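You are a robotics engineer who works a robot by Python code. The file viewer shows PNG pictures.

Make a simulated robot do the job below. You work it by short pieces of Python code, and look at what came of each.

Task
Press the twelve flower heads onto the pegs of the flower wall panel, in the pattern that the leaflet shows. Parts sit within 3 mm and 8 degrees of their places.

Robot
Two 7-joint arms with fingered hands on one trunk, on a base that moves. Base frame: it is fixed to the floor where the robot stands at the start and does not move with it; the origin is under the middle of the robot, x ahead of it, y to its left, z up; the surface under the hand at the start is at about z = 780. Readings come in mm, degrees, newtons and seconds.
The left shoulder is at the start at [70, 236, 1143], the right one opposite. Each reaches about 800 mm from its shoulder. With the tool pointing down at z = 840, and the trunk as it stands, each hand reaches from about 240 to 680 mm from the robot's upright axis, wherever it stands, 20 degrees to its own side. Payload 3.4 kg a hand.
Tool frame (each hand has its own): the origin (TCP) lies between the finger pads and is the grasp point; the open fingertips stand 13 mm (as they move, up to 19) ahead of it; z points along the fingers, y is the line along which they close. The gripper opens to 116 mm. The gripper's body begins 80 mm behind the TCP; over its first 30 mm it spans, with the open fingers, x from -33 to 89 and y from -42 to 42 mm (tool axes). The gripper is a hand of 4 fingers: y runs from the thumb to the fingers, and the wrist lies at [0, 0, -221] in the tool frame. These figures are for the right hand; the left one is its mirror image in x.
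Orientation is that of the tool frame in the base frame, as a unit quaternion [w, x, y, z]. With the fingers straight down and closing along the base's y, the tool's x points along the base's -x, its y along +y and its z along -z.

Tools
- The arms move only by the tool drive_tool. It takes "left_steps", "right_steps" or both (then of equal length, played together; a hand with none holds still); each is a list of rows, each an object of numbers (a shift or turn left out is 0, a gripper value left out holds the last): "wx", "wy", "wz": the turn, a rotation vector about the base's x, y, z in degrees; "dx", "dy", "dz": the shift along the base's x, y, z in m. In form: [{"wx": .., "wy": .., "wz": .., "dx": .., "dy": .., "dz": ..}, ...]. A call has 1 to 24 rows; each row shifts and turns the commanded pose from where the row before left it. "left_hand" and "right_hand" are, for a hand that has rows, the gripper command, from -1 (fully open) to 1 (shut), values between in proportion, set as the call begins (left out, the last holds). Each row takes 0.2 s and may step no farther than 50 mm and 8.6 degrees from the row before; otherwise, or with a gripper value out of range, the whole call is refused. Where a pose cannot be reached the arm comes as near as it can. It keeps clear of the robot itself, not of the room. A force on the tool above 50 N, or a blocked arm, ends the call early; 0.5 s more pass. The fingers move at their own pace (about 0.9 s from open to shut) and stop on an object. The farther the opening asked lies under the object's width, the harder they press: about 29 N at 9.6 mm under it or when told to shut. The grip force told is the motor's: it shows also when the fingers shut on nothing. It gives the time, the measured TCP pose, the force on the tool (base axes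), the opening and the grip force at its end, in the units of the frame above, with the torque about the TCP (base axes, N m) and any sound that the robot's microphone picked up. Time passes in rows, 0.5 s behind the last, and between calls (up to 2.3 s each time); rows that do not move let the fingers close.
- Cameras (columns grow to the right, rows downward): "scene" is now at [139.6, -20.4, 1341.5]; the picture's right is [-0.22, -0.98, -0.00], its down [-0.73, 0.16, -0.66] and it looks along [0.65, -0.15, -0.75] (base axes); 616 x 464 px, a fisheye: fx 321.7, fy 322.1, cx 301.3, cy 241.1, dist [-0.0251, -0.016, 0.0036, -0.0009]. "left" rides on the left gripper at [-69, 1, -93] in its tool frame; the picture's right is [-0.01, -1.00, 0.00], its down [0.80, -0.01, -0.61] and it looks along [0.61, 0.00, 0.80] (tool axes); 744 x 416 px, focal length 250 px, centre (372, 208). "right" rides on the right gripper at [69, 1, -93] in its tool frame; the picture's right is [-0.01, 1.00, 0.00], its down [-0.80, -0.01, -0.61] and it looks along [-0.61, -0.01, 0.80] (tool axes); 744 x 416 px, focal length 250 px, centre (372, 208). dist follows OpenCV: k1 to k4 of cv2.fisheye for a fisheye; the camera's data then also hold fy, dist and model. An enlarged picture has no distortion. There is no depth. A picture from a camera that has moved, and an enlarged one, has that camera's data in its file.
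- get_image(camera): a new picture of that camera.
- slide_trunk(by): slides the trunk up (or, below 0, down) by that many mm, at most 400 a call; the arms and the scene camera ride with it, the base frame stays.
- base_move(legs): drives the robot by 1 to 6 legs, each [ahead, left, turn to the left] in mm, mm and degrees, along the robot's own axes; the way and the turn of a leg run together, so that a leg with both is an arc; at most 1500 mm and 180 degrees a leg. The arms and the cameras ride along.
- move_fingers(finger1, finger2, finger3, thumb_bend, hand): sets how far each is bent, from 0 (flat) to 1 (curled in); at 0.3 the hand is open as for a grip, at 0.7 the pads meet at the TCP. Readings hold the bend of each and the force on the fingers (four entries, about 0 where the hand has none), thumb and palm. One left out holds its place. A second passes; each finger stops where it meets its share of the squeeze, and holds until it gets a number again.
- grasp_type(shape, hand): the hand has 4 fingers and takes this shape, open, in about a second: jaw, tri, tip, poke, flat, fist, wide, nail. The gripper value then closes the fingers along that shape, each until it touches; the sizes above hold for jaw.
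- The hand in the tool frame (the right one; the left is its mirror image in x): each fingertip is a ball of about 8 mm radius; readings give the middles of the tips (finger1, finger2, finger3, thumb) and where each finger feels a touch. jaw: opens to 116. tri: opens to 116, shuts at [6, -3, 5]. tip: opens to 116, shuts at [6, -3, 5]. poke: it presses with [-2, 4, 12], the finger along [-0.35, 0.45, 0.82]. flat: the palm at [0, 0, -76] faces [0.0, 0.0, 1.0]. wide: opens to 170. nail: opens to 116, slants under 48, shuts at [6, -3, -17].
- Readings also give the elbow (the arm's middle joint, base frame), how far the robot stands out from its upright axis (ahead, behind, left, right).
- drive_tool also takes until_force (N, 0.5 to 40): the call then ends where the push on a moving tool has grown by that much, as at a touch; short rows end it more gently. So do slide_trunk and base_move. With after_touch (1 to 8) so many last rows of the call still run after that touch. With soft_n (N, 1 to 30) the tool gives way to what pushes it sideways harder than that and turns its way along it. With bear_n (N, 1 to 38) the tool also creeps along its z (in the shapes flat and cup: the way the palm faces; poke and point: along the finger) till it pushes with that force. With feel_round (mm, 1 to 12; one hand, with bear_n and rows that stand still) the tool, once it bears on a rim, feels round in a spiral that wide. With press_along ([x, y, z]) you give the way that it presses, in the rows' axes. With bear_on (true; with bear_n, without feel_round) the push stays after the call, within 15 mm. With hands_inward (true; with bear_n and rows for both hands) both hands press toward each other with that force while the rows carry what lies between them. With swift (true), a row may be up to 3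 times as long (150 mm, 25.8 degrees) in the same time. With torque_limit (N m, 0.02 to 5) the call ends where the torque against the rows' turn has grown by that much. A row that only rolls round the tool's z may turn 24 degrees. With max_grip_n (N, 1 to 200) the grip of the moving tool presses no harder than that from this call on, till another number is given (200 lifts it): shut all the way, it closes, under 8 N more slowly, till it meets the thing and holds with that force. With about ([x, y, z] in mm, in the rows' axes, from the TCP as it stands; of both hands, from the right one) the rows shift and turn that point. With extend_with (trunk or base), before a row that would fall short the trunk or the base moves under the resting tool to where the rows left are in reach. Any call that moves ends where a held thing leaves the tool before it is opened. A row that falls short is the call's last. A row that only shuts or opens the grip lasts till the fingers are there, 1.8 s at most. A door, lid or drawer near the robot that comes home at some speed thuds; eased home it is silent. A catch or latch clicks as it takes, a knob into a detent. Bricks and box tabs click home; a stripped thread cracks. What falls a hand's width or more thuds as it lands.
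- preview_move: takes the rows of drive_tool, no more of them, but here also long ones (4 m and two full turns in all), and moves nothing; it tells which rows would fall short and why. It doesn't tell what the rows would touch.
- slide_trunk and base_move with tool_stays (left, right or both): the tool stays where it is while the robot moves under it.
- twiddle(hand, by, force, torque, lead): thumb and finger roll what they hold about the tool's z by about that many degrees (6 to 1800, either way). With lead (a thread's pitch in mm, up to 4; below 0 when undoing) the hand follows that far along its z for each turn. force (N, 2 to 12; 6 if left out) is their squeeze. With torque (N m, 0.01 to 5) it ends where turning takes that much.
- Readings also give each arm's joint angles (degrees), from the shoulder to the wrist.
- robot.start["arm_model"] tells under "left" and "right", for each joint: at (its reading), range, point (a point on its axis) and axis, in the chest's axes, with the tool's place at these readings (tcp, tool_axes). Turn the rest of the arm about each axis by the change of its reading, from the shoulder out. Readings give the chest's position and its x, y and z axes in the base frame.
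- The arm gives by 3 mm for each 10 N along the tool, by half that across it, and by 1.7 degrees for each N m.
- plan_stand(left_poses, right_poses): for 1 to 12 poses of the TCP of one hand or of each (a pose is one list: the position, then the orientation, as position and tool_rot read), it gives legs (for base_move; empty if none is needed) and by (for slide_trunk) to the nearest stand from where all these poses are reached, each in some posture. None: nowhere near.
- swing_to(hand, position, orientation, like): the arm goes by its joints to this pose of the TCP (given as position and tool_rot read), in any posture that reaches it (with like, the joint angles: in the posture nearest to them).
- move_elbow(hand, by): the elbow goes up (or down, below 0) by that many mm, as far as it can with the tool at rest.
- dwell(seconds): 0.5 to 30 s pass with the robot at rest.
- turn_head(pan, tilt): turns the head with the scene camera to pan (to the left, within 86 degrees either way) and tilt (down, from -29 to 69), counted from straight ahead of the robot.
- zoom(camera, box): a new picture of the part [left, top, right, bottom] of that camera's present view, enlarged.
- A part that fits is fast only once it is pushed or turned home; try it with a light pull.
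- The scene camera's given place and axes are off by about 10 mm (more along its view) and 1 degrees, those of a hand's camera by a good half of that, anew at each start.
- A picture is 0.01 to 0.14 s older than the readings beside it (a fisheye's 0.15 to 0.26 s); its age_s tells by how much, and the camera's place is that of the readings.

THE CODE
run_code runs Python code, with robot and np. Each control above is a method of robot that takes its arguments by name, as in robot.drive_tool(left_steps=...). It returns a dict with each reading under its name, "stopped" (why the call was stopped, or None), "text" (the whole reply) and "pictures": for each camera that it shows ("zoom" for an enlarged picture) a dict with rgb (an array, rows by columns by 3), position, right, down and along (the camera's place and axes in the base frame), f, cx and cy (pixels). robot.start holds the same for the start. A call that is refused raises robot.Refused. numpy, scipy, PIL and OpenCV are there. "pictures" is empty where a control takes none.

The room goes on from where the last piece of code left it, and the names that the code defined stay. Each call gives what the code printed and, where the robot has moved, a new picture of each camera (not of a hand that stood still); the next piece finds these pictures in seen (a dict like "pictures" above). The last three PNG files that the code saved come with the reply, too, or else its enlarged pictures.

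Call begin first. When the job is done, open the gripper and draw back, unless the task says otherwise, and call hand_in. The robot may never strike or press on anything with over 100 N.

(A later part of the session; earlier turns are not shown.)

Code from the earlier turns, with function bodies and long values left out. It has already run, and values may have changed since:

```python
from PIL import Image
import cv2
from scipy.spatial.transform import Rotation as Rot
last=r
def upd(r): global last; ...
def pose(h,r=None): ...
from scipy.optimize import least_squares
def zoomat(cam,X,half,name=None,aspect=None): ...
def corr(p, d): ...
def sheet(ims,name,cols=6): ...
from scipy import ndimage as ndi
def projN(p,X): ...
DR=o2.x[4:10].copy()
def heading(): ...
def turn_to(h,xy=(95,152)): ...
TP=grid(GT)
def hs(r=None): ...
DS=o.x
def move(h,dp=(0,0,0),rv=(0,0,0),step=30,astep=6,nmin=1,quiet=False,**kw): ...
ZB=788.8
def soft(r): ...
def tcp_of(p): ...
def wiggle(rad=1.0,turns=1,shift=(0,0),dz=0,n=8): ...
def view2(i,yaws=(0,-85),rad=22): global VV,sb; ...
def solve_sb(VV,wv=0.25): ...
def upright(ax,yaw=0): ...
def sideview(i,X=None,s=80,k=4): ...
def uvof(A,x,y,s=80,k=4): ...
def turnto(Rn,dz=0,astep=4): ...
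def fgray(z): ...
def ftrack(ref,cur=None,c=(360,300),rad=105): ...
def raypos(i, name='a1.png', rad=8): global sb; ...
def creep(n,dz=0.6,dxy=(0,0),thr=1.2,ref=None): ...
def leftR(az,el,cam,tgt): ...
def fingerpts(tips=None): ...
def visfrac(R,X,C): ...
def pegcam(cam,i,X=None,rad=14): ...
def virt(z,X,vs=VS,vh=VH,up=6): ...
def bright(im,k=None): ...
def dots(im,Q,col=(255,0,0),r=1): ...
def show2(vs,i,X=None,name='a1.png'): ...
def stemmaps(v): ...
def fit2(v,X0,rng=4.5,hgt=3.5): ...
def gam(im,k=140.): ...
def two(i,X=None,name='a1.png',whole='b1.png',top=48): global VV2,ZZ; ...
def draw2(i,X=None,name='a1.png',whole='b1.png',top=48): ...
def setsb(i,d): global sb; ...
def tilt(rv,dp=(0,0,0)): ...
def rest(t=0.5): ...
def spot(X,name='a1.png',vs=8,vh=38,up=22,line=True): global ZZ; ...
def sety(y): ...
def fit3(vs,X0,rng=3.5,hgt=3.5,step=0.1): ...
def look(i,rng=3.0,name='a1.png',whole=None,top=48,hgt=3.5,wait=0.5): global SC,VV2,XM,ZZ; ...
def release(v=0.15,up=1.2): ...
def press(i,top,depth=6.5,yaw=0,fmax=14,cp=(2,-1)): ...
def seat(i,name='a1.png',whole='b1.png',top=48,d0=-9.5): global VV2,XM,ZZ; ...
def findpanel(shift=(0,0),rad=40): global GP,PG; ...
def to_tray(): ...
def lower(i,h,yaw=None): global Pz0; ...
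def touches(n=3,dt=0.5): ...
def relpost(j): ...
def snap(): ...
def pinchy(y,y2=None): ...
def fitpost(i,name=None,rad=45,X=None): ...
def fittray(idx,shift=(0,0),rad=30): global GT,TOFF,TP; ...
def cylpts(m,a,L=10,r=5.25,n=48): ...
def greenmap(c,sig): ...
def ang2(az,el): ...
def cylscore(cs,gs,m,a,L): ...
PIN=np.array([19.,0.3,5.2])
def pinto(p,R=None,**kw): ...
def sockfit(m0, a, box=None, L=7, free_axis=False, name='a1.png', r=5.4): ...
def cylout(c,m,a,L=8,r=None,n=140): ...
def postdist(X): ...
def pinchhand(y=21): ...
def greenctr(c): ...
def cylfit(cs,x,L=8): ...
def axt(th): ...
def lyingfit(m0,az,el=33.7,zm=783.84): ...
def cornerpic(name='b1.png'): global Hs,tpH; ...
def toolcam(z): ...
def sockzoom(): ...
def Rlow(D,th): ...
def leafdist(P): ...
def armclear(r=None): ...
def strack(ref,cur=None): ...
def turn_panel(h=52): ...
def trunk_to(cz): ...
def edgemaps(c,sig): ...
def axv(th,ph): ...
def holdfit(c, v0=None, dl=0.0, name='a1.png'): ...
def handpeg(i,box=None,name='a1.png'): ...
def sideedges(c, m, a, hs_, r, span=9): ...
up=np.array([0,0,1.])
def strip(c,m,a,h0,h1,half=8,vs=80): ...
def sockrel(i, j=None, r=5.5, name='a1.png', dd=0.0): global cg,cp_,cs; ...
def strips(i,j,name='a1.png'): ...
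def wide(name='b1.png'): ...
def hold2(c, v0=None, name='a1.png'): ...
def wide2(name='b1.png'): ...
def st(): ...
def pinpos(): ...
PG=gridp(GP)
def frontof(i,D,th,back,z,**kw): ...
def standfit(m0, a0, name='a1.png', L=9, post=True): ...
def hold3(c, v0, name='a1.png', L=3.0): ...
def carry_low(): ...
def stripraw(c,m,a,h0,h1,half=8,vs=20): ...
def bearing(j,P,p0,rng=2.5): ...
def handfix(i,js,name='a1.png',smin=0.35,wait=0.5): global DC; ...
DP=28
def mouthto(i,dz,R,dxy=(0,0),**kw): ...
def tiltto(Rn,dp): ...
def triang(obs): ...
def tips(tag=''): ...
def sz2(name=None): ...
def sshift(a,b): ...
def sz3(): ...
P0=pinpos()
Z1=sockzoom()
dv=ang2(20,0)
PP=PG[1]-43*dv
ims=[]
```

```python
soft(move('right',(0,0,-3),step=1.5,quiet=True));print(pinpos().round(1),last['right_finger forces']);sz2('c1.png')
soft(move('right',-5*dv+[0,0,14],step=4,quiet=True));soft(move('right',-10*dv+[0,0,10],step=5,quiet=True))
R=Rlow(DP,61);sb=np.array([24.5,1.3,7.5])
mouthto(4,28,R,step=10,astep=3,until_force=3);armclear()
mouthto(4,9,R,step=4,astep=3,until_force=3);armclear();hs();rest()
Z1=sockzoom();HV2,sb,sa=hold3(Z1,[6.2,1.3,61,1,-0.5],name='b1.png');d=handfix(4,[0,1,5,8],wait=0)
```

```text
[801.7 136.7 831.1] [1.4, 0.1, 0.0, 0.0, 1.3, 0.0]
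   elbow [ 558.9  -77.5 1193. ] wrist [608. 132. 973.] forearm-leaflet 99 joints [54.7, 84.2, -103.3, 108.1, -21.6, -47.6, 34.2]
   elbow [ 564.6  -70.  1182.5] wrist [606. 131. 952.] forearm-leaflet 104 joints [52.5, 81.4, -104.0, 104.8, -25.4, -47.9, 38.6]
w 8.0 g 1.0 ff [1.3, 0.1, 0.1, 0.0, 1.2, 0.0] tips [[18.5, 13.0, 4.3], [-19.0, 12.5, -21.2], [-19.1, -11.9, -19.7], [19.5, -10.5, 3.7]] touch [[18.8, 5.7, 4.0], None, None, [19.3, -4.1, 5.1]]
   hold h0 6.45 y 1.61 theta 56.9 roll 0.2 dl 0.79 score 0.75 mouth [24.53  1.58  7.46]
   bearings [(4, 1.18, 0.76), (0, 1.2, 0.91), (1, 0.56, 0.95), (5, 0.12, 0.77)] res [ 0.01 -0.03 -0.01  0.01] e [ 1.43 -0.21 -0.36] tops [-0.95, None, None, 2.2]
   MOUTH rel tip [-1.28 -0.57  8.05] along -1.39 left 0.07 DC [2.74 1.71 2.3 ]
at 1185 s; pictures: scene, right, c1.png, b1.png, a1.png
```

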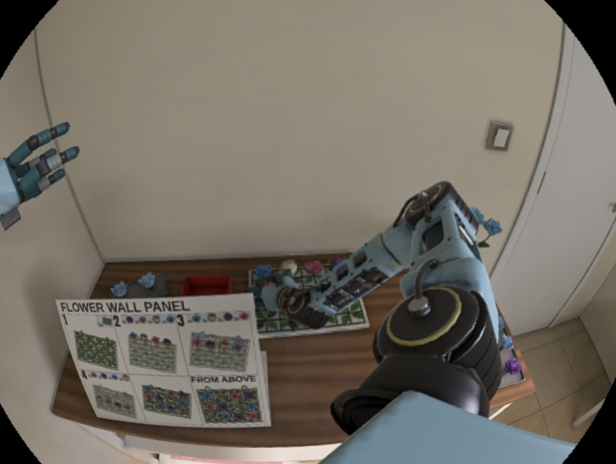

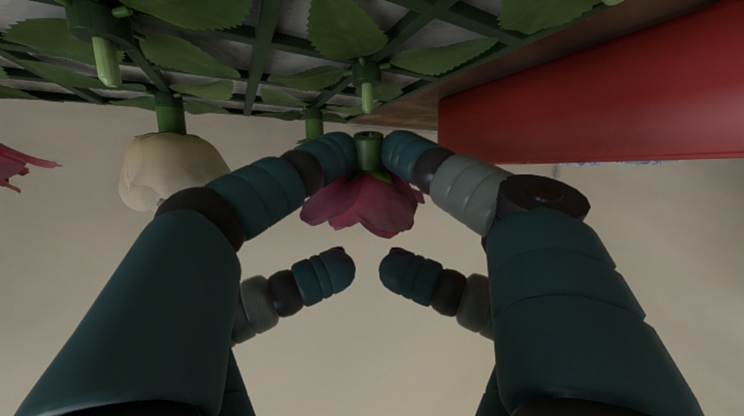

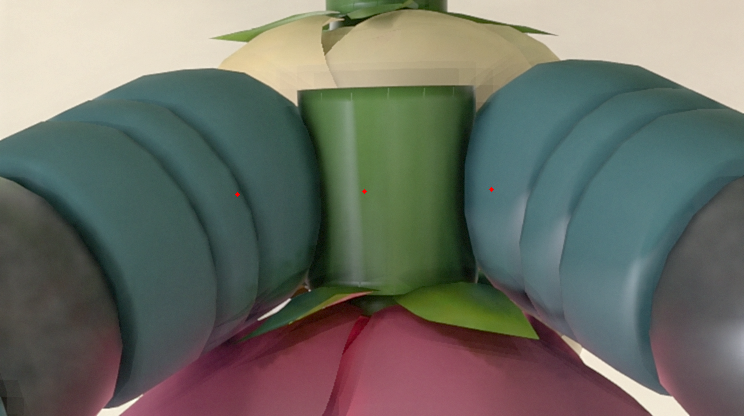

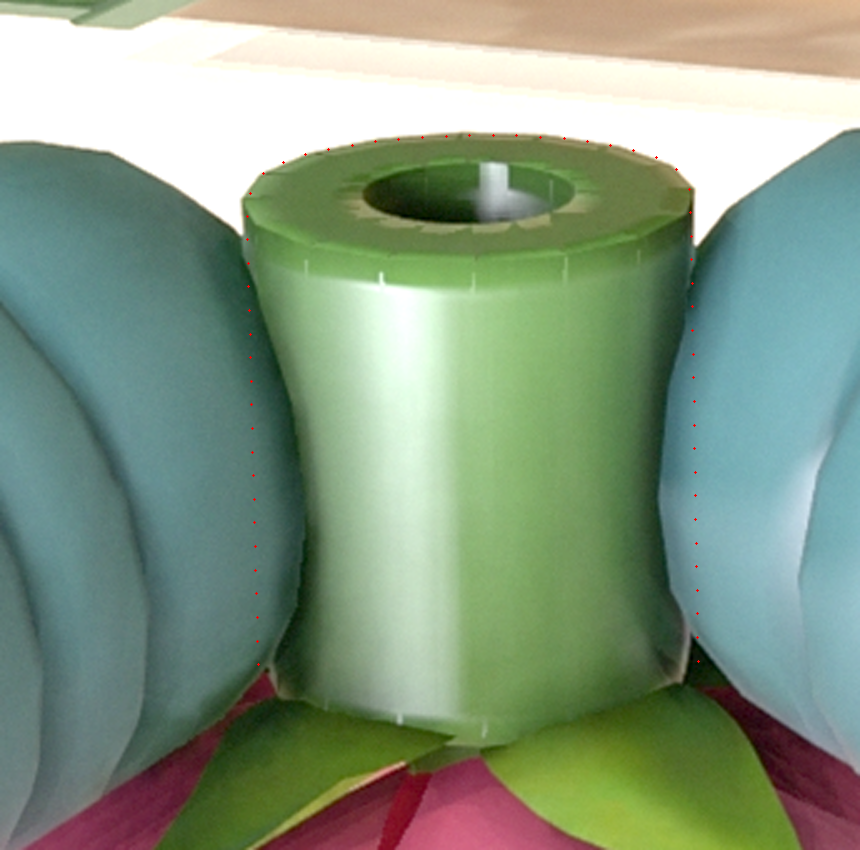

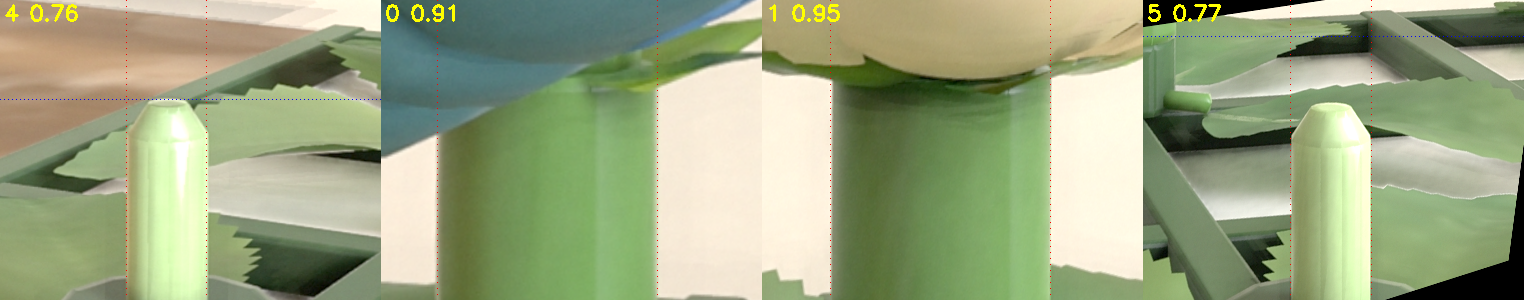

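```python
def carrypose(th=60):
    h=heading();x,y,_=last['robot x, y, heading'];P=np.r_[np.array([x,y])+Rot.from_euler('z',h,degrees=True).apply([300,-520,0])[:2],905]
    soft(pinto(P,Rlow(h-30,th),step=15,astep=3,quiet=True));hs();armclear();assert pose('left')[0][2]>1200
soft(move('right',(0,-5,30),step=6,quiet=True));soft(pinto([750,150,900],step=12,quiet=True))
carrypose(62);soft(turn_to(3));upd(robot.turn_head(pan=-42,tilt=50));hs();print(pinpos())
soft(frontof(9,-22,65,5,895,step=15,astep=3,quiet=True));armclear()
soft(frontof(9,-22,65,0,830,step=10,astep=3,quiet=True,until_force=3));armclear()
soft(frontof(9,-22,65,-3,812,step=4,astep=3,quiet=True,until_force=3));armclear();rest();hs();wide('a1.png')
```

```text
w 8.0 g 1.3 ff [1.2, 0.1, 0.1, 0.0, 1.3, 0.1] tips [[18.5, 13.0, 4.3], [-19.0, 12.5, -21.2], [-19.1, -11.9, -19.7], [19.5, -10.5, 3.7]] touch [[19.1, 5.8, 4.7], None, None, [18.5, -3.5, 4.5]]
   elbow [ 465.3 -168.9 1287.8] wrist [ 511.  -13. 1029.] forearm-leaflet 241 joints [49.1, 118.3, -114.3, 133.5, -43.9, -50.9, 49.9]
base [91.2, 157.7, 2.0] None ['right_touch: [[18.7, 5.2, 4.8], -, -, [19.2, -3.8, 5.3]]']
w 8.2 g 1.2 ff [1.2, 0.0, 0.0, 0.0, 1.3, 0.0] tips [[18.5, 13.0, 4.3], [-19.0, 12.5, -21.2], [-19.1, -11.9, -19.7], [19.5, -10.5, 3.7]] touch [[18.3, 6.3, 4.7], None, None, [19.4, -4.1, 4.7]]
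[ 408.62 -355.02  904.41]
   elbow [ 166.4 -351.1 1223.6] wrist [ 260. -154. 1010.] forearm-leaflet 459 joints [48.6, 97.0, -116.9, 141.4, -40.9, -75.4, 37.4]
   elbow [ 211.5 -342.1 1177.2] wrist [ 264. -156.  941.] forearm-leaflet 439 joints [44.4, 83.0, -118.6, 126.9, -42.1, -79.7, 45.5]
   elbow [ 223.5 -339.  1164. ] wrist [ 267. -157.  925.] forearm-leaflet 435 joints [43.4, 80.1, -118.4, 123.3, -41.6, -79.4, 47.3]
w 8.2 g 1.4 ff [1.3, 0.0, 0.0, 0.0, 1.2, 0.0] tips [[18.5, 13.0, 4.3], [-19.0, 12.5, -21.2], [-19.1, -11.9, -19.7], [19.5, -10.5, 3.7]] touch [[18.7, 5.5, 4.7], None, None, [18.2, -4.0, 5.4]]
at 1202 s; pictures: scene, right, left, a1.png
```

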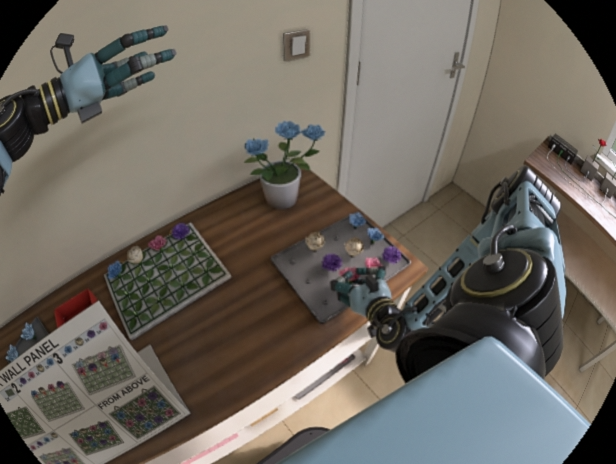

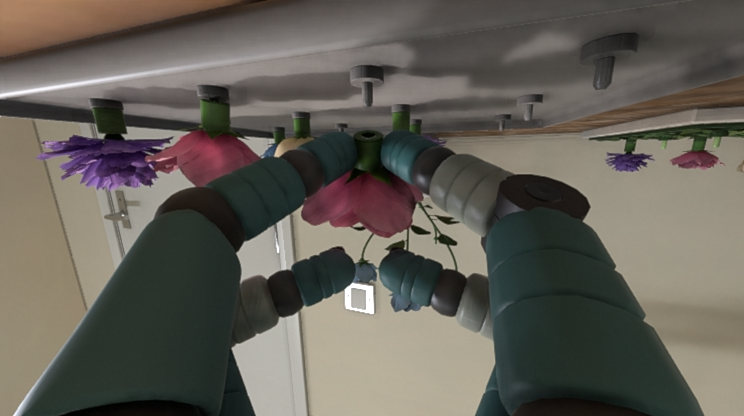

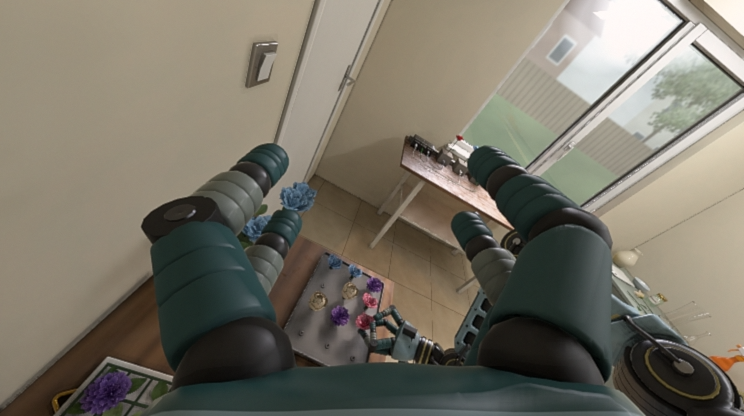

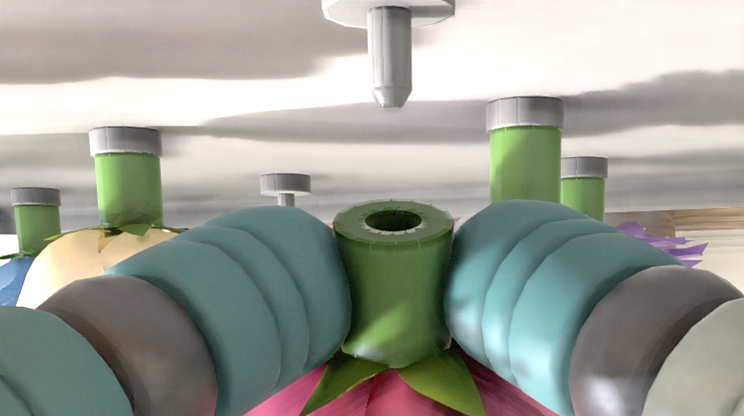

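```python
EMPTY=[0,2,4,8,9];DT_=np.array([0.,0.,0.])
def tbearing(j,P,p0,rng=3.5):
    emp=j in EMPTY;r=1.95 if emp else 5.9;u=projN(corr(p0,DR),P+[0,0,2]);dep=(P-p0['position'])@np.array(p0['along'])
    if dep<25 or not(25<u[0]<719 and 12<u[1]<400):return None
    half=max(62,250*18/dep);bx=[max(0,u[0]-half),max(0,u[1]-half*.56),min(744,u[0]+half),min(416,u[1]+half*.56)]
    c=corr(robot.zoom(camera='right',box=[float(b) for b in bx])['pictures']['zoom'],DR)
    A,ok,xs,hh,d,n,D=stripraw(c,P,up,-7,12,half=10.5);I=np.log(A+8);F=np.stack([I[...,1],2*(I[...,1]-I[...,0]),2*(I[...,1]-I[...,2])],-1)
    sg=max(1.0,20*D/c['f']*1.2);gx=ndi.gaussian_filter(F,(3,sg,0),order=(0,1,0))*sg*2.5;g=np.tanh(np.linalg.norm(gx,axis=-1)/0.3)*ndi.binary_erosion(ok,iterations=6,border_value=1)
    rows=(hh>1.5)&(hh<5.5) if emp else (hh>-4)&(hh<-1.5);prof=g[rows].mean(0);cs_=np.arange(-rng,rng,0.02);s=np.sqrt(np.interp(cs_-r,xs,prof)*np.interp(cs_+r,xs,prof));k=s.argmax();o=cs_[k]
    im=gam(A,170.)
    for x in(o-r,o+r): im[::6,int((x-xs[0])*20)]=(255,0,0)
    im[int(hh[0]*20),::8]=(0,0,255);cv2.putText(im,'%d %.2f'%(j,s[k]),(4,20),0,0.7,(255,0,0),2)
    return dict(j=j,o=-o,s=s[k],d=d,n=n,D=D,im=im)
def trayfix(i,js,name='a1.png',smin=0.35):
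    global DT_
    p0=robot.get_image(camera='right')['pictures']['right'];t,R=tcp_of(p0);C=corr(p0,DR)['position'];PTt=lambda j:np.r_[TP[j][:2],ZB]
    B=[b for b in(tbearing(j,PTt(j)-DT_,p0) for j in [i]+list(js)) if b];sheet([b['im'] for b in B],name,4);B=[b for b in B if b['s']>smin or b['j']==i]
    A=np.array([[-b['n'][0],-b['n'][1],-b['D']/100] for b in B]);y=np.array([b['o'] for b in B]);w=np.array([1/(0.1+b['D']*0.0015) for b in B])
    v=least_squares(lambda v:np.r_[(A@v-y)*w,v[2]/1.0,v[:2]/4.],np.zeros(3),loss='soft_l1').x
    print('   bearings',[(b['j'],round(float(b['o']),2),round(float(b['s']),2)) for b in B],'res',(A@v-y).round(2),'e',v.round(2))
    b=B[0];DT_=DT_+[v[0],v[1],0]+v[2]/100*np.cross(up,PTt(i)-C)+b['n']*((A@v-y)[0]);post=PTt(i)-DT_;print('   post in FK',post.round(2),'dist',np.linalg.norm((post-C)[:2]).round(2));return post,t,R
DT_=np.array([-2.,1.,1.3])
post,t,R=trayfix(9,[8,4,0,10,11,5,6]);Z1=sockzoom();HV2,sb,sa=hold3(Z1,[6.4,1.6,56,0,0.8],name='b1.png');X=t+R.apply(sb);print(X-post,(X-post)@ang2(-22,0))
```

```text
bearings [(9, 0.3, 0.71), (8, 1.3, 0.68), (4, 1.1, 0.56), (0, 0.96, 0.61), (10, -0.5, 0.75), (11, -0.44, 0.82), (5, 0.64, 0.47), (6, 0.14, 0.8)] res [ 0.02 -0.08  0.04  0.18  0.13 -0.17 -0.05 -0.06] e [ 1.27 -0.74 -0.13]
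   post in FK [ 447.89 -229.86  787.5 ] dist 96.24
   hold h0 6.20 y 1.41 theta 52.6 roll -0.4 dl 1.31 score 0.45 mouth [24.42  1.46  7.33]
[ 0.63 -0.32 17.99] 0.7003868758968205
at 1202 s; pictures: a1.png, b1.png
```

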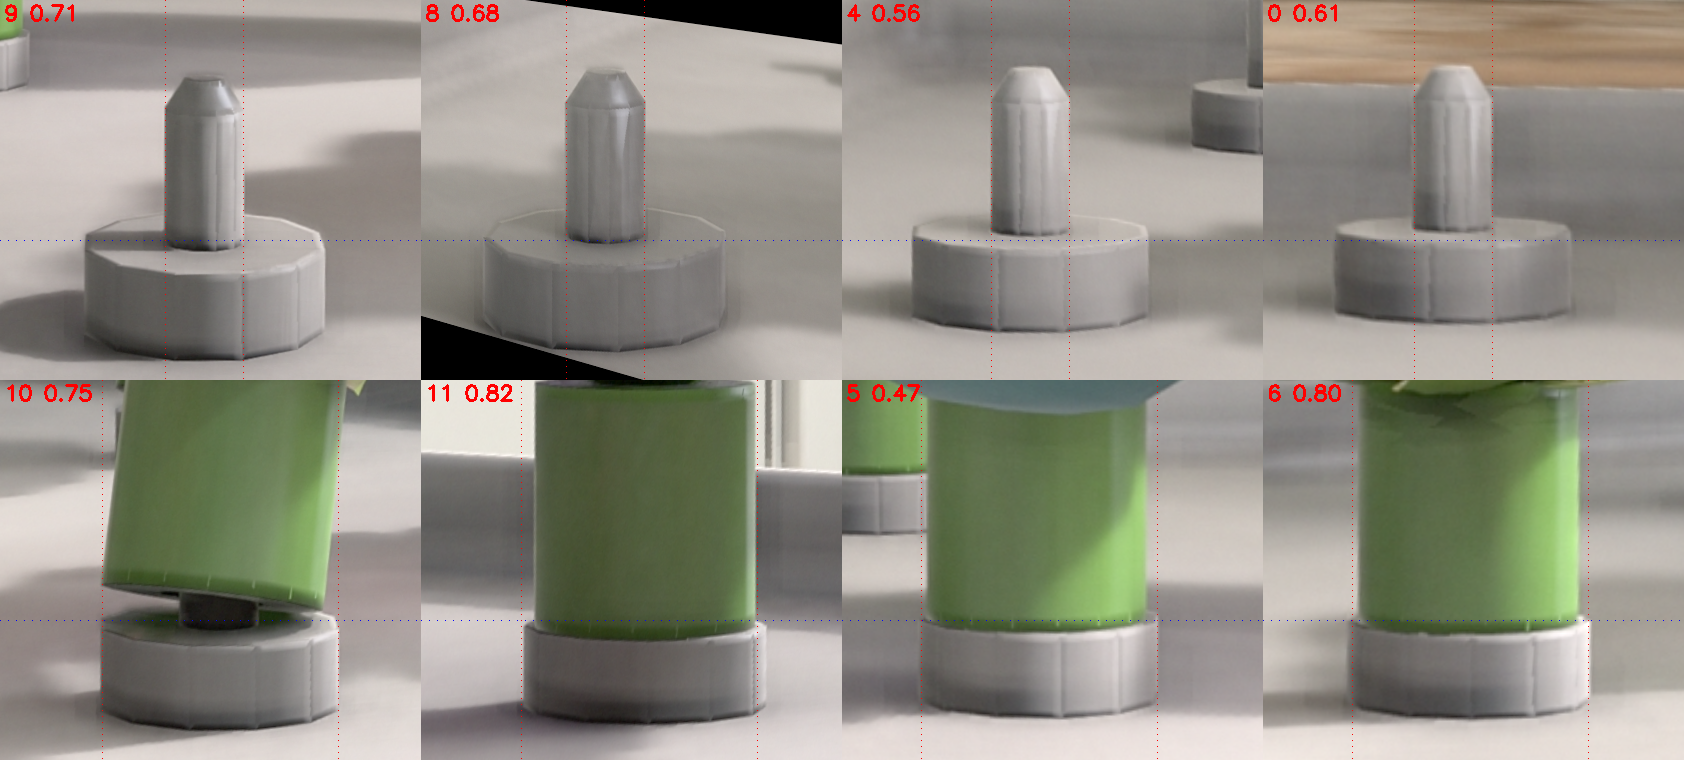

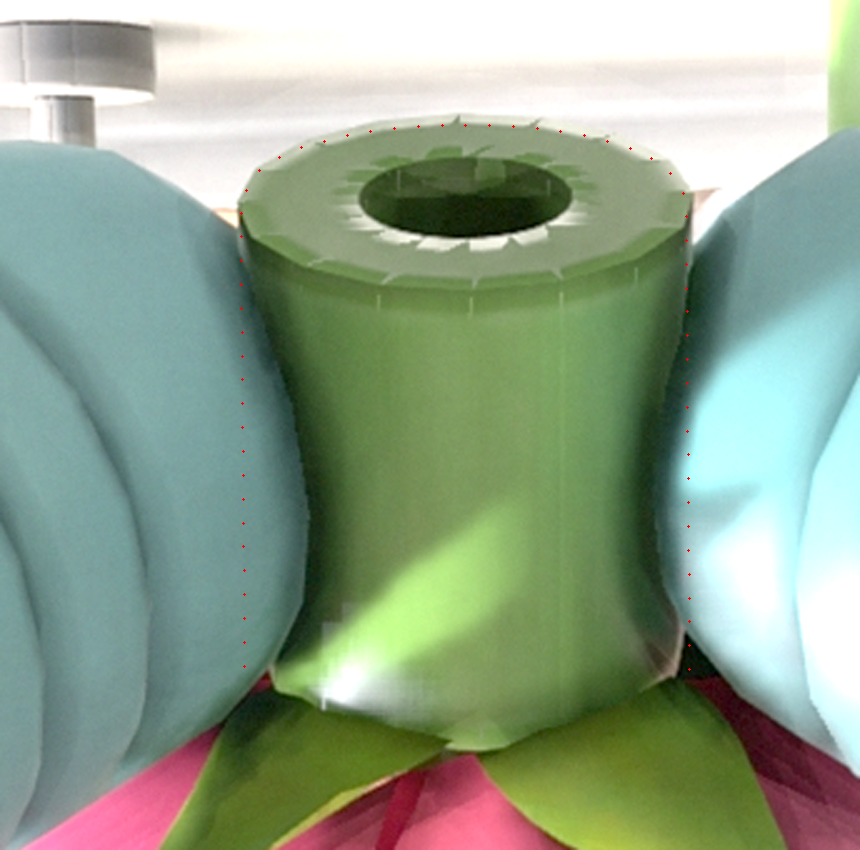

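```python
z=zoomat('scene',[400,-200,780],90);c=corr(z,DS);im=gam(z['rgb'],170.)
for x in(360,380,400):
    dots(im,projN(c,np.array([[x,y,780] for y in np.arange(-450,50,10.)])),(255,0,0) if x==380 else (0,0,255),1)
Image.fromarray(im).save('a1.png');p,R=pose('right');print(p+R.apply([69,1,-93]))
```

```text
[ 347.05 -188.74  807.87]
at 1202 s; pictures: a1.png
```

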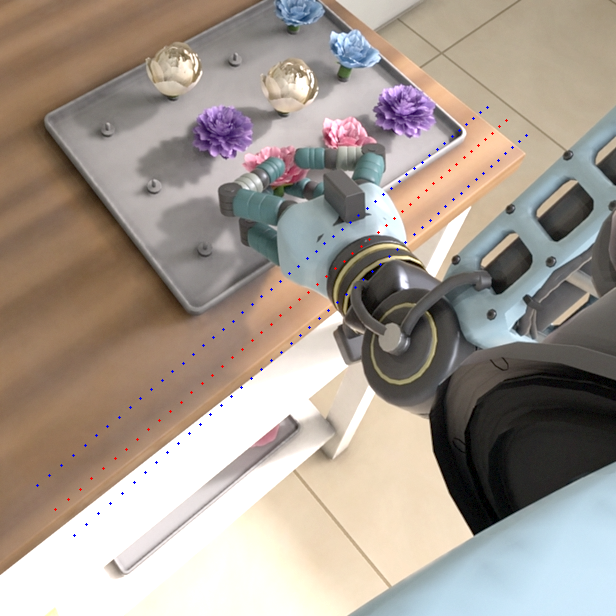

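```python
dv=ang2(-22,0);nv=np.cross(up,dv);C=corr(robot.get_image(camera='right')['pictures']['right'],DR)['position']
X2=C+(X-C)*(95.2/96.94);sb=R.inv().apply(X2-t);e=post+[0,0,8.2]-X2;print(e)
soft(move('right',e+[0,0,2.5],step=2.5,quiet=True,until_force=2.5));rest();post,t,R=trayfix(9,[8,4,0,10,11,6]);e=post+[0,0,8.2]-(t+R.apply(sb));print(e,e@dv,e@nv);ims=[sz2()]
soft(move('right',[e[0],e[1],-2.5],step=1.3,quiet=True));hs();ims.append(sz2());sheet(ims,'b1.png',2)
```

```text
[ 0.98 -0.36 -9.92]
   bearings [(9, 0.5, 0.93), (8, 0.74, 0.95), (4, 0.6, 0.68), (0, 0.4, 0.69), (10, 0.1, 0.87), (11, 0.2, 0.83), (6, 0.44, 0.86)] res [ 0.01 -0.08  0.03  0.2   0.11 -0.17 -0.08] e [ 0.18 -0.66  0.03]
   post in FK [ 447.7  -229.23  787.5 ] dist 95.34
[-0.05 -0.43 -1.99] 0.11507371522067013 -0.4215930512139158
w 8.2 g 1.5 ff [1.3, 0.0, 0.0, 0.1, 1.3, 0.0] tips [[18.5, 13.0, 4.3], [-19.0, 12.5, -21.2], [-19.1, -11.9, -19.7], [19.5, -10.5, 3.7]] touch [[19.0, 6.5, 5.1], None, None, [18.9, -4.2, 4.4]]
at 1204 s; pictures: scene, right, a1.png, b1.png
```

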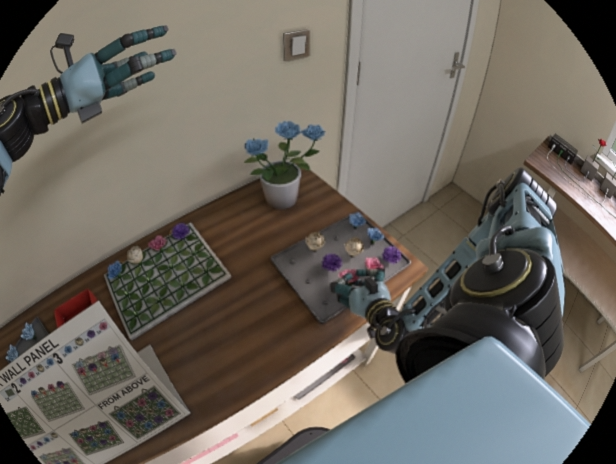

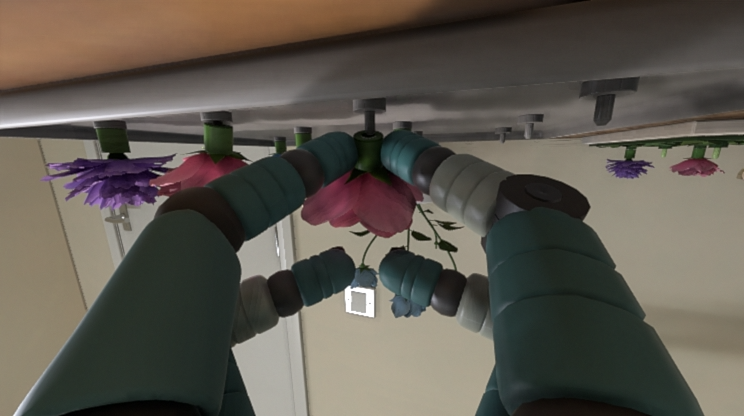

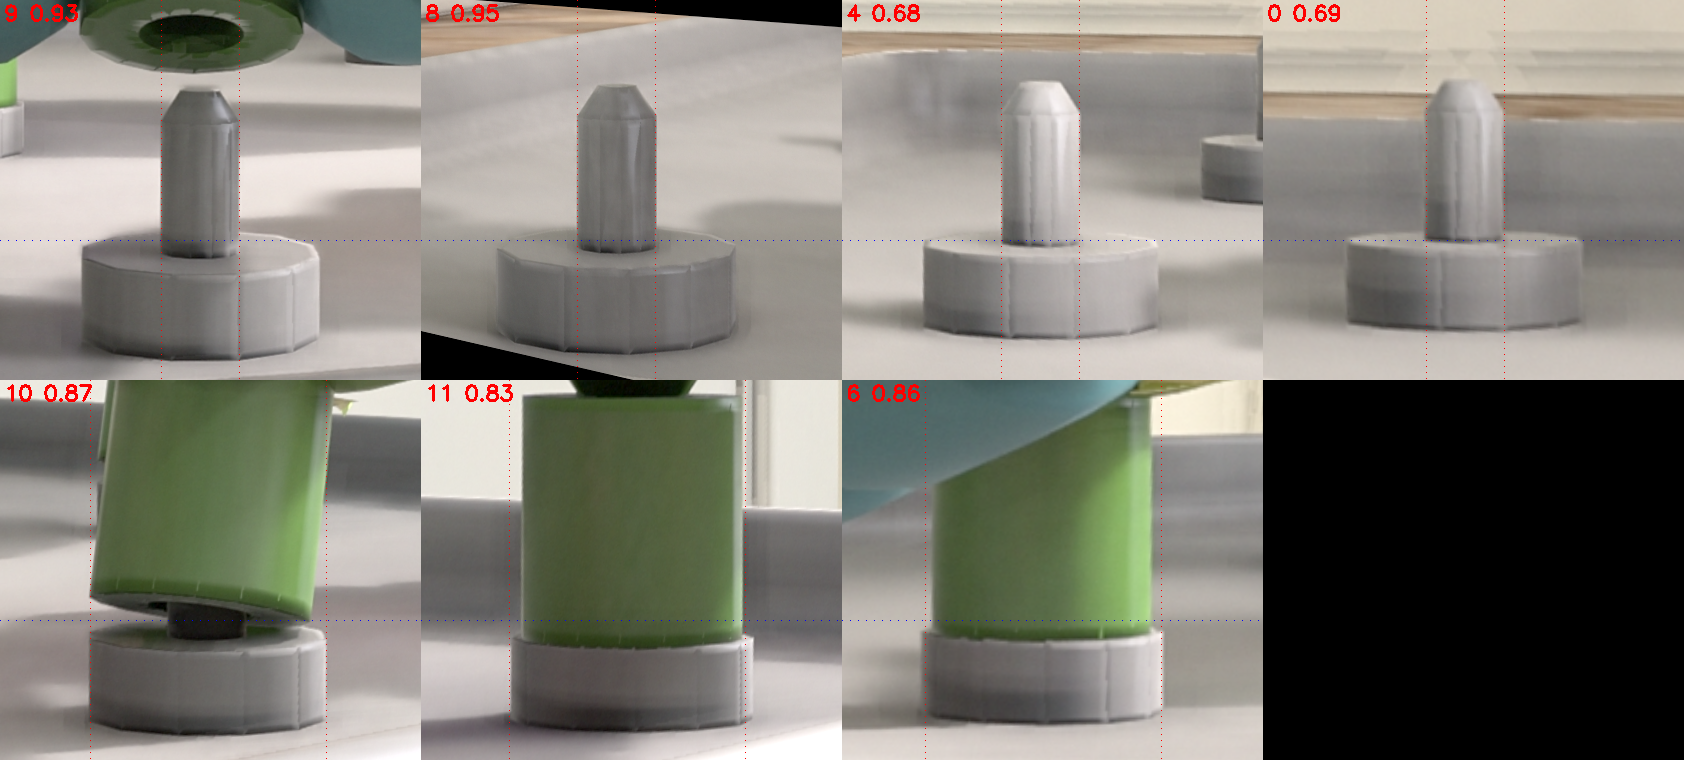

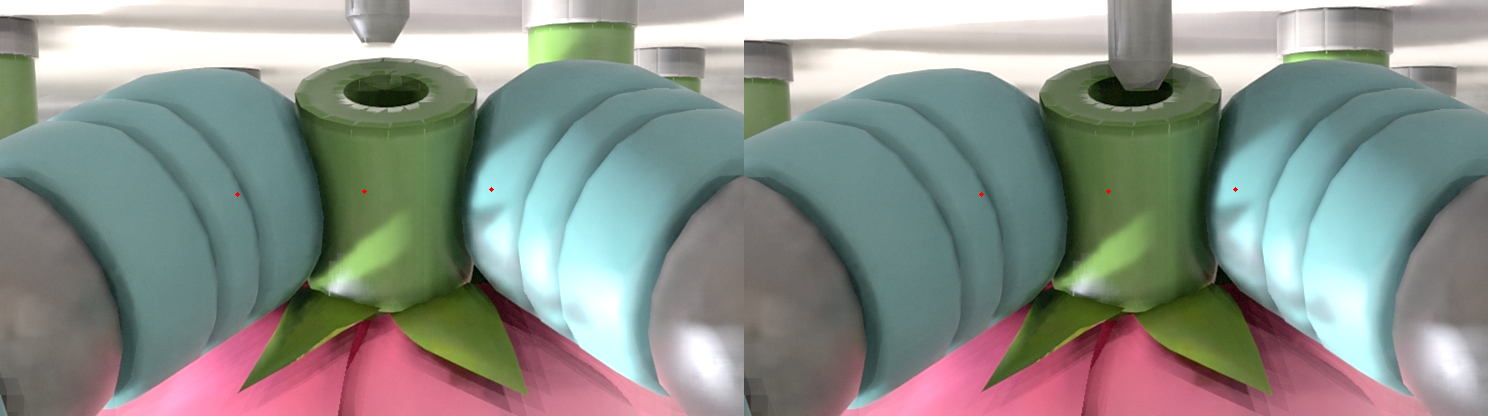

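```python
ims=[]
soft(move('right',0.45*nv-0.6*dv+[0,0,-2.0],step=1.0,quiet=True));hs();ims.append(sz2())
soft(move('right',-0.9*dv+[0,0,-1.6],step=1.0,quiet=True));hs();ims.append(sz2());sheet(ims,'a1.png',2)
```

```text
w 8.2 g 1.4 ff [1.3, 0.0, 0.0, 0.0, 1.5, 0.1] tips [[18.5, 13.0, 4.3], [-19.0, 12.5, -21.2], [-19.1, -11.9, -19.7], [19.5, -10.5, 3.7]] touch [[19.6, 5.3, 5.4], None, None, [18.7, -4.5, 3.7]]
w 8.2 g 1.1 ff [1.4, 0.0, 0.0, 0.1, 1.5, 0.1] tips [[18.5, 13.0, 4.3], [-19.0, 12.5, -21.2], [-19.1, -11.9, -19.7], [19.5, -10.5, 3.7]] touch [[19.3, 6.1, 5.2], None, None, [19.0, -3.4, 4.8]]
at 1207 s; pictures: scene, right, a1.png
```

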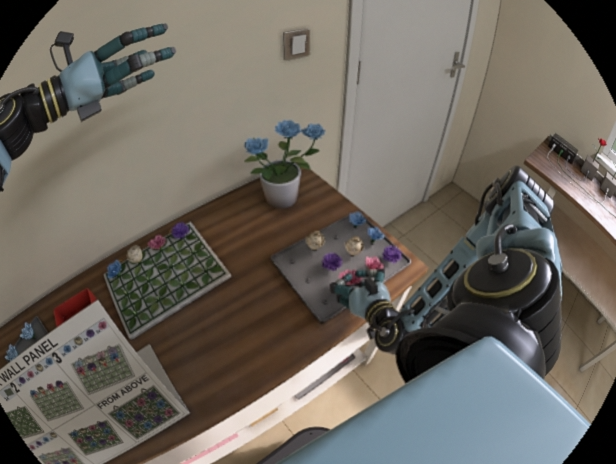

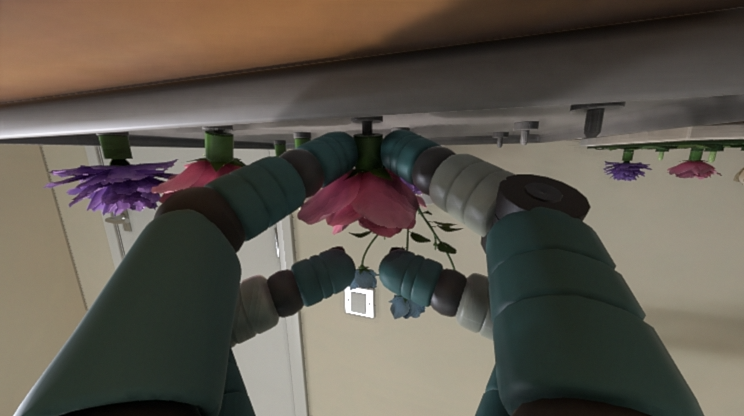

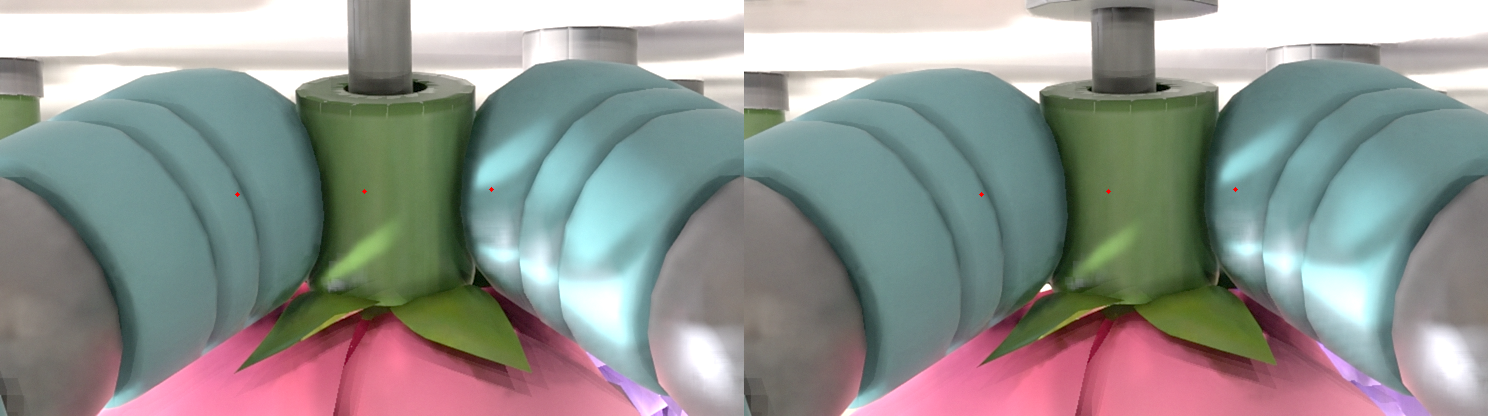

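```python
ims=[]
soft(move('right',-0.7*dv+[0,0,-1.3],step=0.8,quiet=True));hs();print(last['right_force']);ims.append(sz2())
pinchy(14);rest();ims.append(sz2());sheet(ims,'a1.png',2);wide2()
```

```text
w 8.2 g 1.8 ff [1.3, 0.0, 0.1, 0.0, 1.6, 0.0] tips [[18.5, 13.0, 4.3], [-19.0, 12.5, -21.2], [-19.1, -11.9, -19.7], [19.5, -10.5, 3.7]] touch [[19.4, 6.0, 5.2], None, None, [19.2, -4.8, 4.6]]
[0.0, 0.4, 0.5]
w 15.0 g 0.0 ff [0.0, 0.0, 0.0, 0.1, 0.1, 0.0] tips [[19.1, 14.9, 4.3], [-19.0, 12.5, -21.2], [-19.1, -11.9, -19.7], [18.4, -15.2, 3.8]] touch None
at 1209 s; pictures: scene, right, a1.png, b1.png
```

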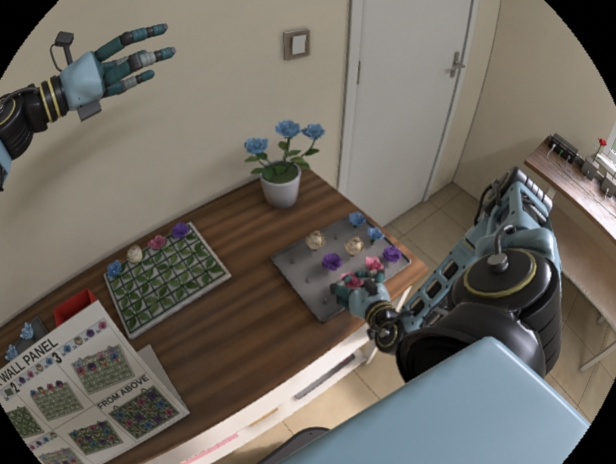

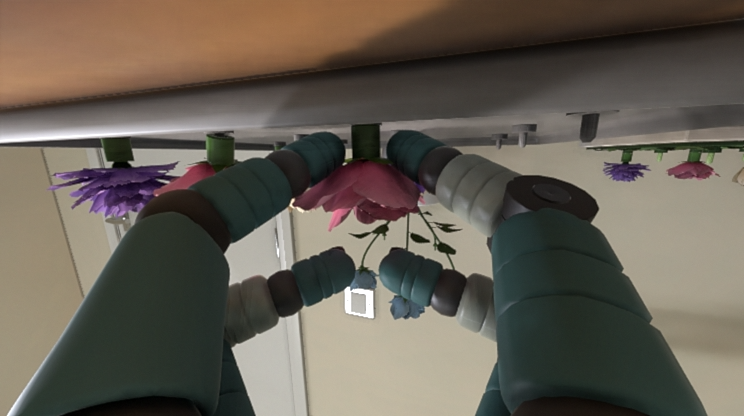

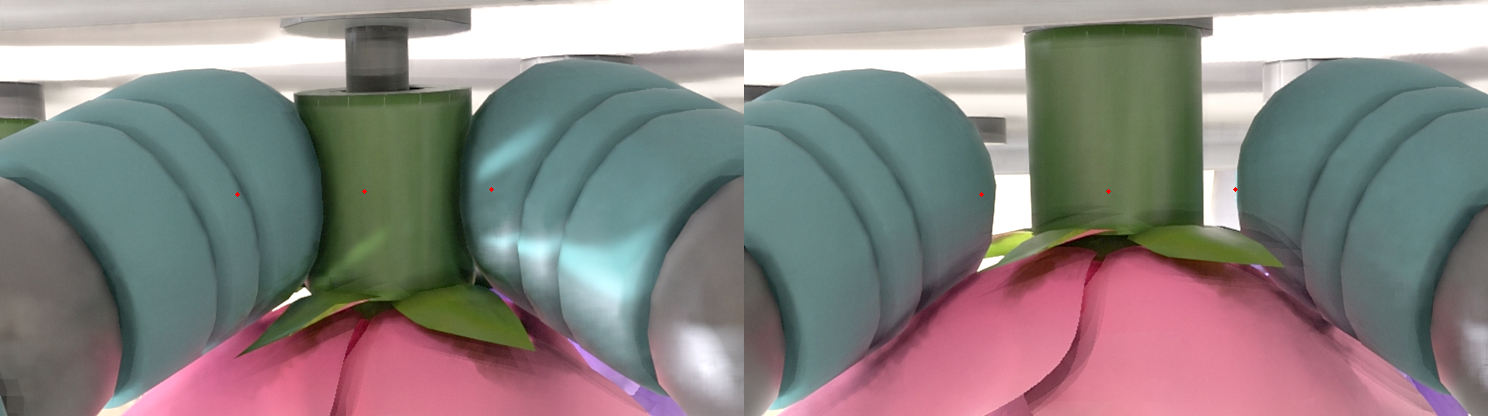

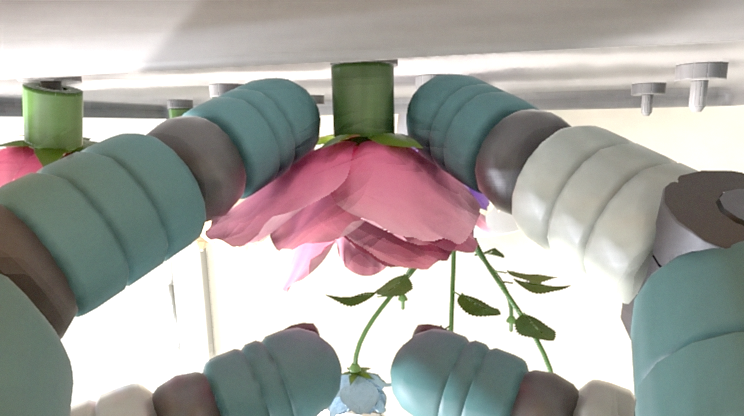

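```python
pinchy(16);P=pinpos();p,R=pose('right');Rn=Rlow(-22,61)
soft(move('right',R.apply(PIN)-Rn.apply(PIN)+2.3*dv+[0,0,-3.4],(Rn*R.inv()).as_rotvec(degrees=True),step=1.5,astep=1,quiet=True));rest()
mw,aw,pw=standfit(post,up,name='c1.png');print('dl',(pw-mw)@dv+0.0,'lat',(pw-mw)@nv);sz2('a1.png')
```

```text
w 19.1 g 0.1 ff [0.0, 0.0, 0.0, 0.0, 0.0, 0.1] tips [[18.5, 16.7, 4.7], [-19.0, 12.5, -21.2], [-19.1, -11.9, -19.7], [18.7, -16.9, 4.1]] touch None
stand v [-1.02 -1.56  1.33 -0.12 -1.32] score 0.91 mouth [ 448.36 -230.6   785.8 ] axis [-0.02  0.01  1.  ] pinch-mouth [ 0.39 -0.42  5.77]
dl 0.5231149124123149 lat -0.2436158456671567
at 1212 s; pictures: scene, right, c1.png, a1.png
```

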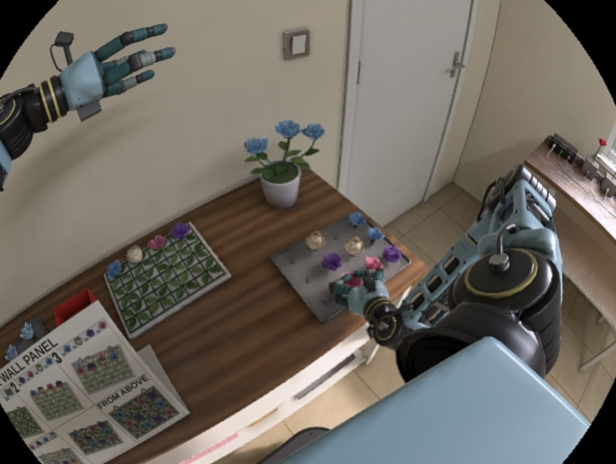

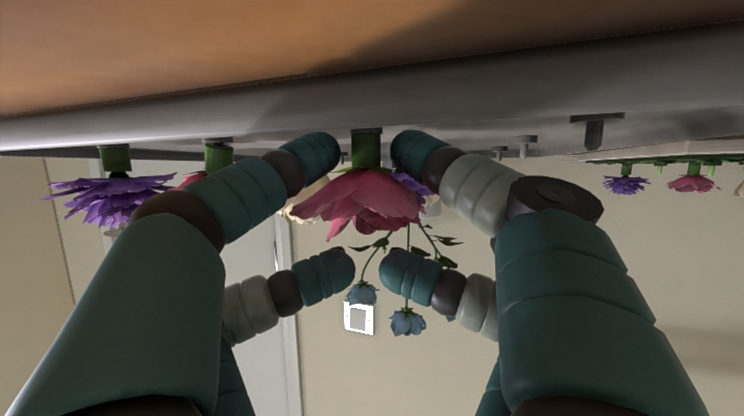

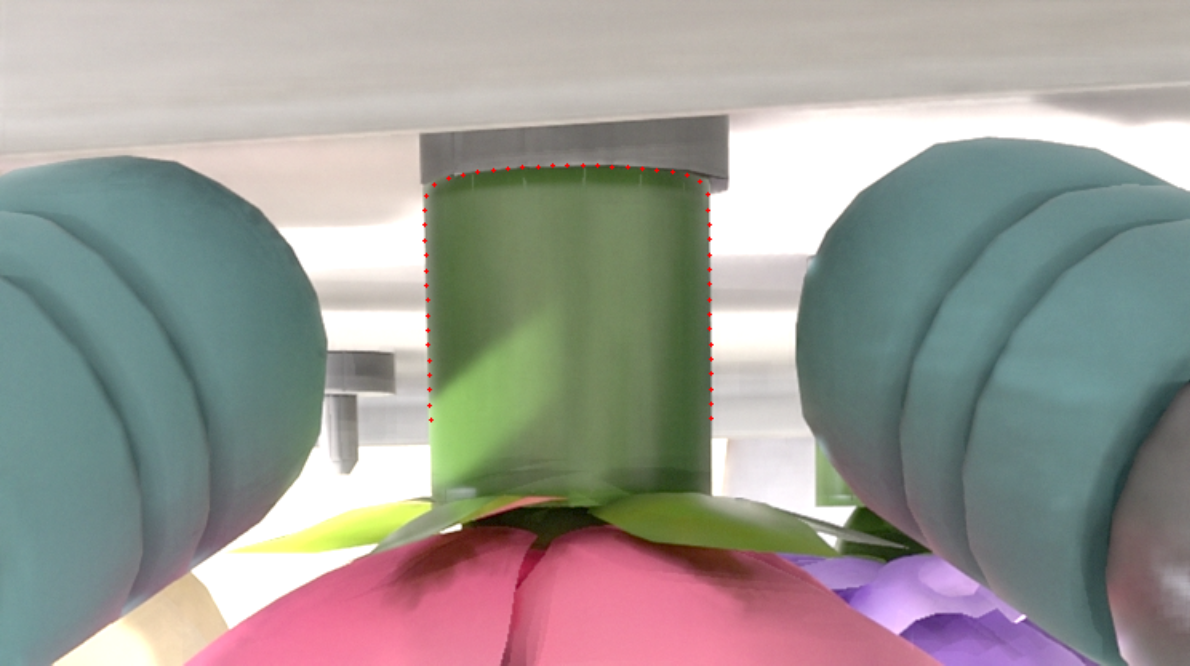

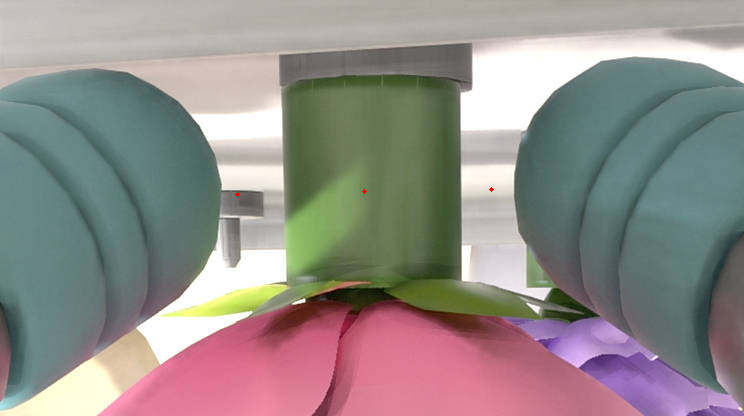

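```python
soft(move('right',1.0*dv+0.2*nv+[0,0,0.7],quiet=True));upd(robot.drive_tool(right_steps=[{}],max_grip_n=3))
for y in(13.5,12,10.2):pinchy(y)
ims=[sz2()];soft(move('right',(0,0,4),step=1.3,quiet=True));hs();ims.append(sz2());rest(5);hs();ims.append(sz2());rest(8);hs();ims.append(sz2());sheet(ims,'b1.png',2)
Z1=sockzoom();HV2,sb,sa=hold3(Z1,[7,0.5,61,0,1.5])
```

```text
w 13.1 g 0.1 ff [0.0, 0.0, 0.0, 0.0, 0.0, 0.1] tips [[19.3, 14.3, 5.1], [-19.0, 12.5, -21.2], [-19.1, -11.9, -19.7], [19.4, -13.5, 3.9]] touch None
w 10.4 g 0.5 ff [0.5, 0.0, 0.0, 0.1, 0.2, 0.0] tips [[19.2, 13.1, 4.4], [-19.0, 12.5, -21.2], [-19.1, -11.9, -19.7], [18.9, -12.9, 5.5]] touch [[19.2, 5.5, 4.3], None, None, None]
w 9.4 g 0.9 ff [0.9, 0.0, 0.0, 0.1, 1.1, 0.0] tips [[19.2, 13.1, 4.4], [-19.0, 12.5, -21.2], [-19.1, -11.9, -19.7], [19.2, -11.3, 4.4]] touch [[17.9, 5.1, 4.1], None, None, [19.0, -3.3, 4.2]]
w 9.4 g 0.8 ff [0.8, 0.0, 0.0, 0.0, 1.2, 0.0] tips [[19.2, 13.1, 4.4], [-19.0, 12.5, -21.2], [-19.1, -11.9, -19.7], [19.2, -11.3, 4.4]] touch [[18.4, 7.2, 4.3], None, None, [19.3, -3.7, 3.8]]
w 9.4 g 1.1 ff [0.8, 0.1, 0.0, 0.0, 1.2, 0.0] tips [[19.2, 13.1, 4.4], [-19.0, 12.5, -21.2], [-19.1, -11.9, -19.7], [19.2, -11.3, 4.4]] touch [[17.3, 7.4, 4.0], None, None, [18.5, -4.2, 4.1]]
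w 9.4 g 1.1 ff [0.9, 0.0, 0.0, 0.1, 1.1, 0.0] tips [[19.2, 13.1, 4.4], [-19.0, 12.5, -21.2], [-19.1, -11.9, -19.7], [19.2, -11.3, 4.4]] touch [[17.6, 5.8, 3.9], None, None, [18.8, -4.2, 4.4]]
   hold h0 7.72 y 1.37 theta 66.1 roll 0.7 dl 1.39 score 0.82 mouth [26.32  1.27  6.46]
at 1229 s; pictures: scene, right, b1.png, a1.png
```

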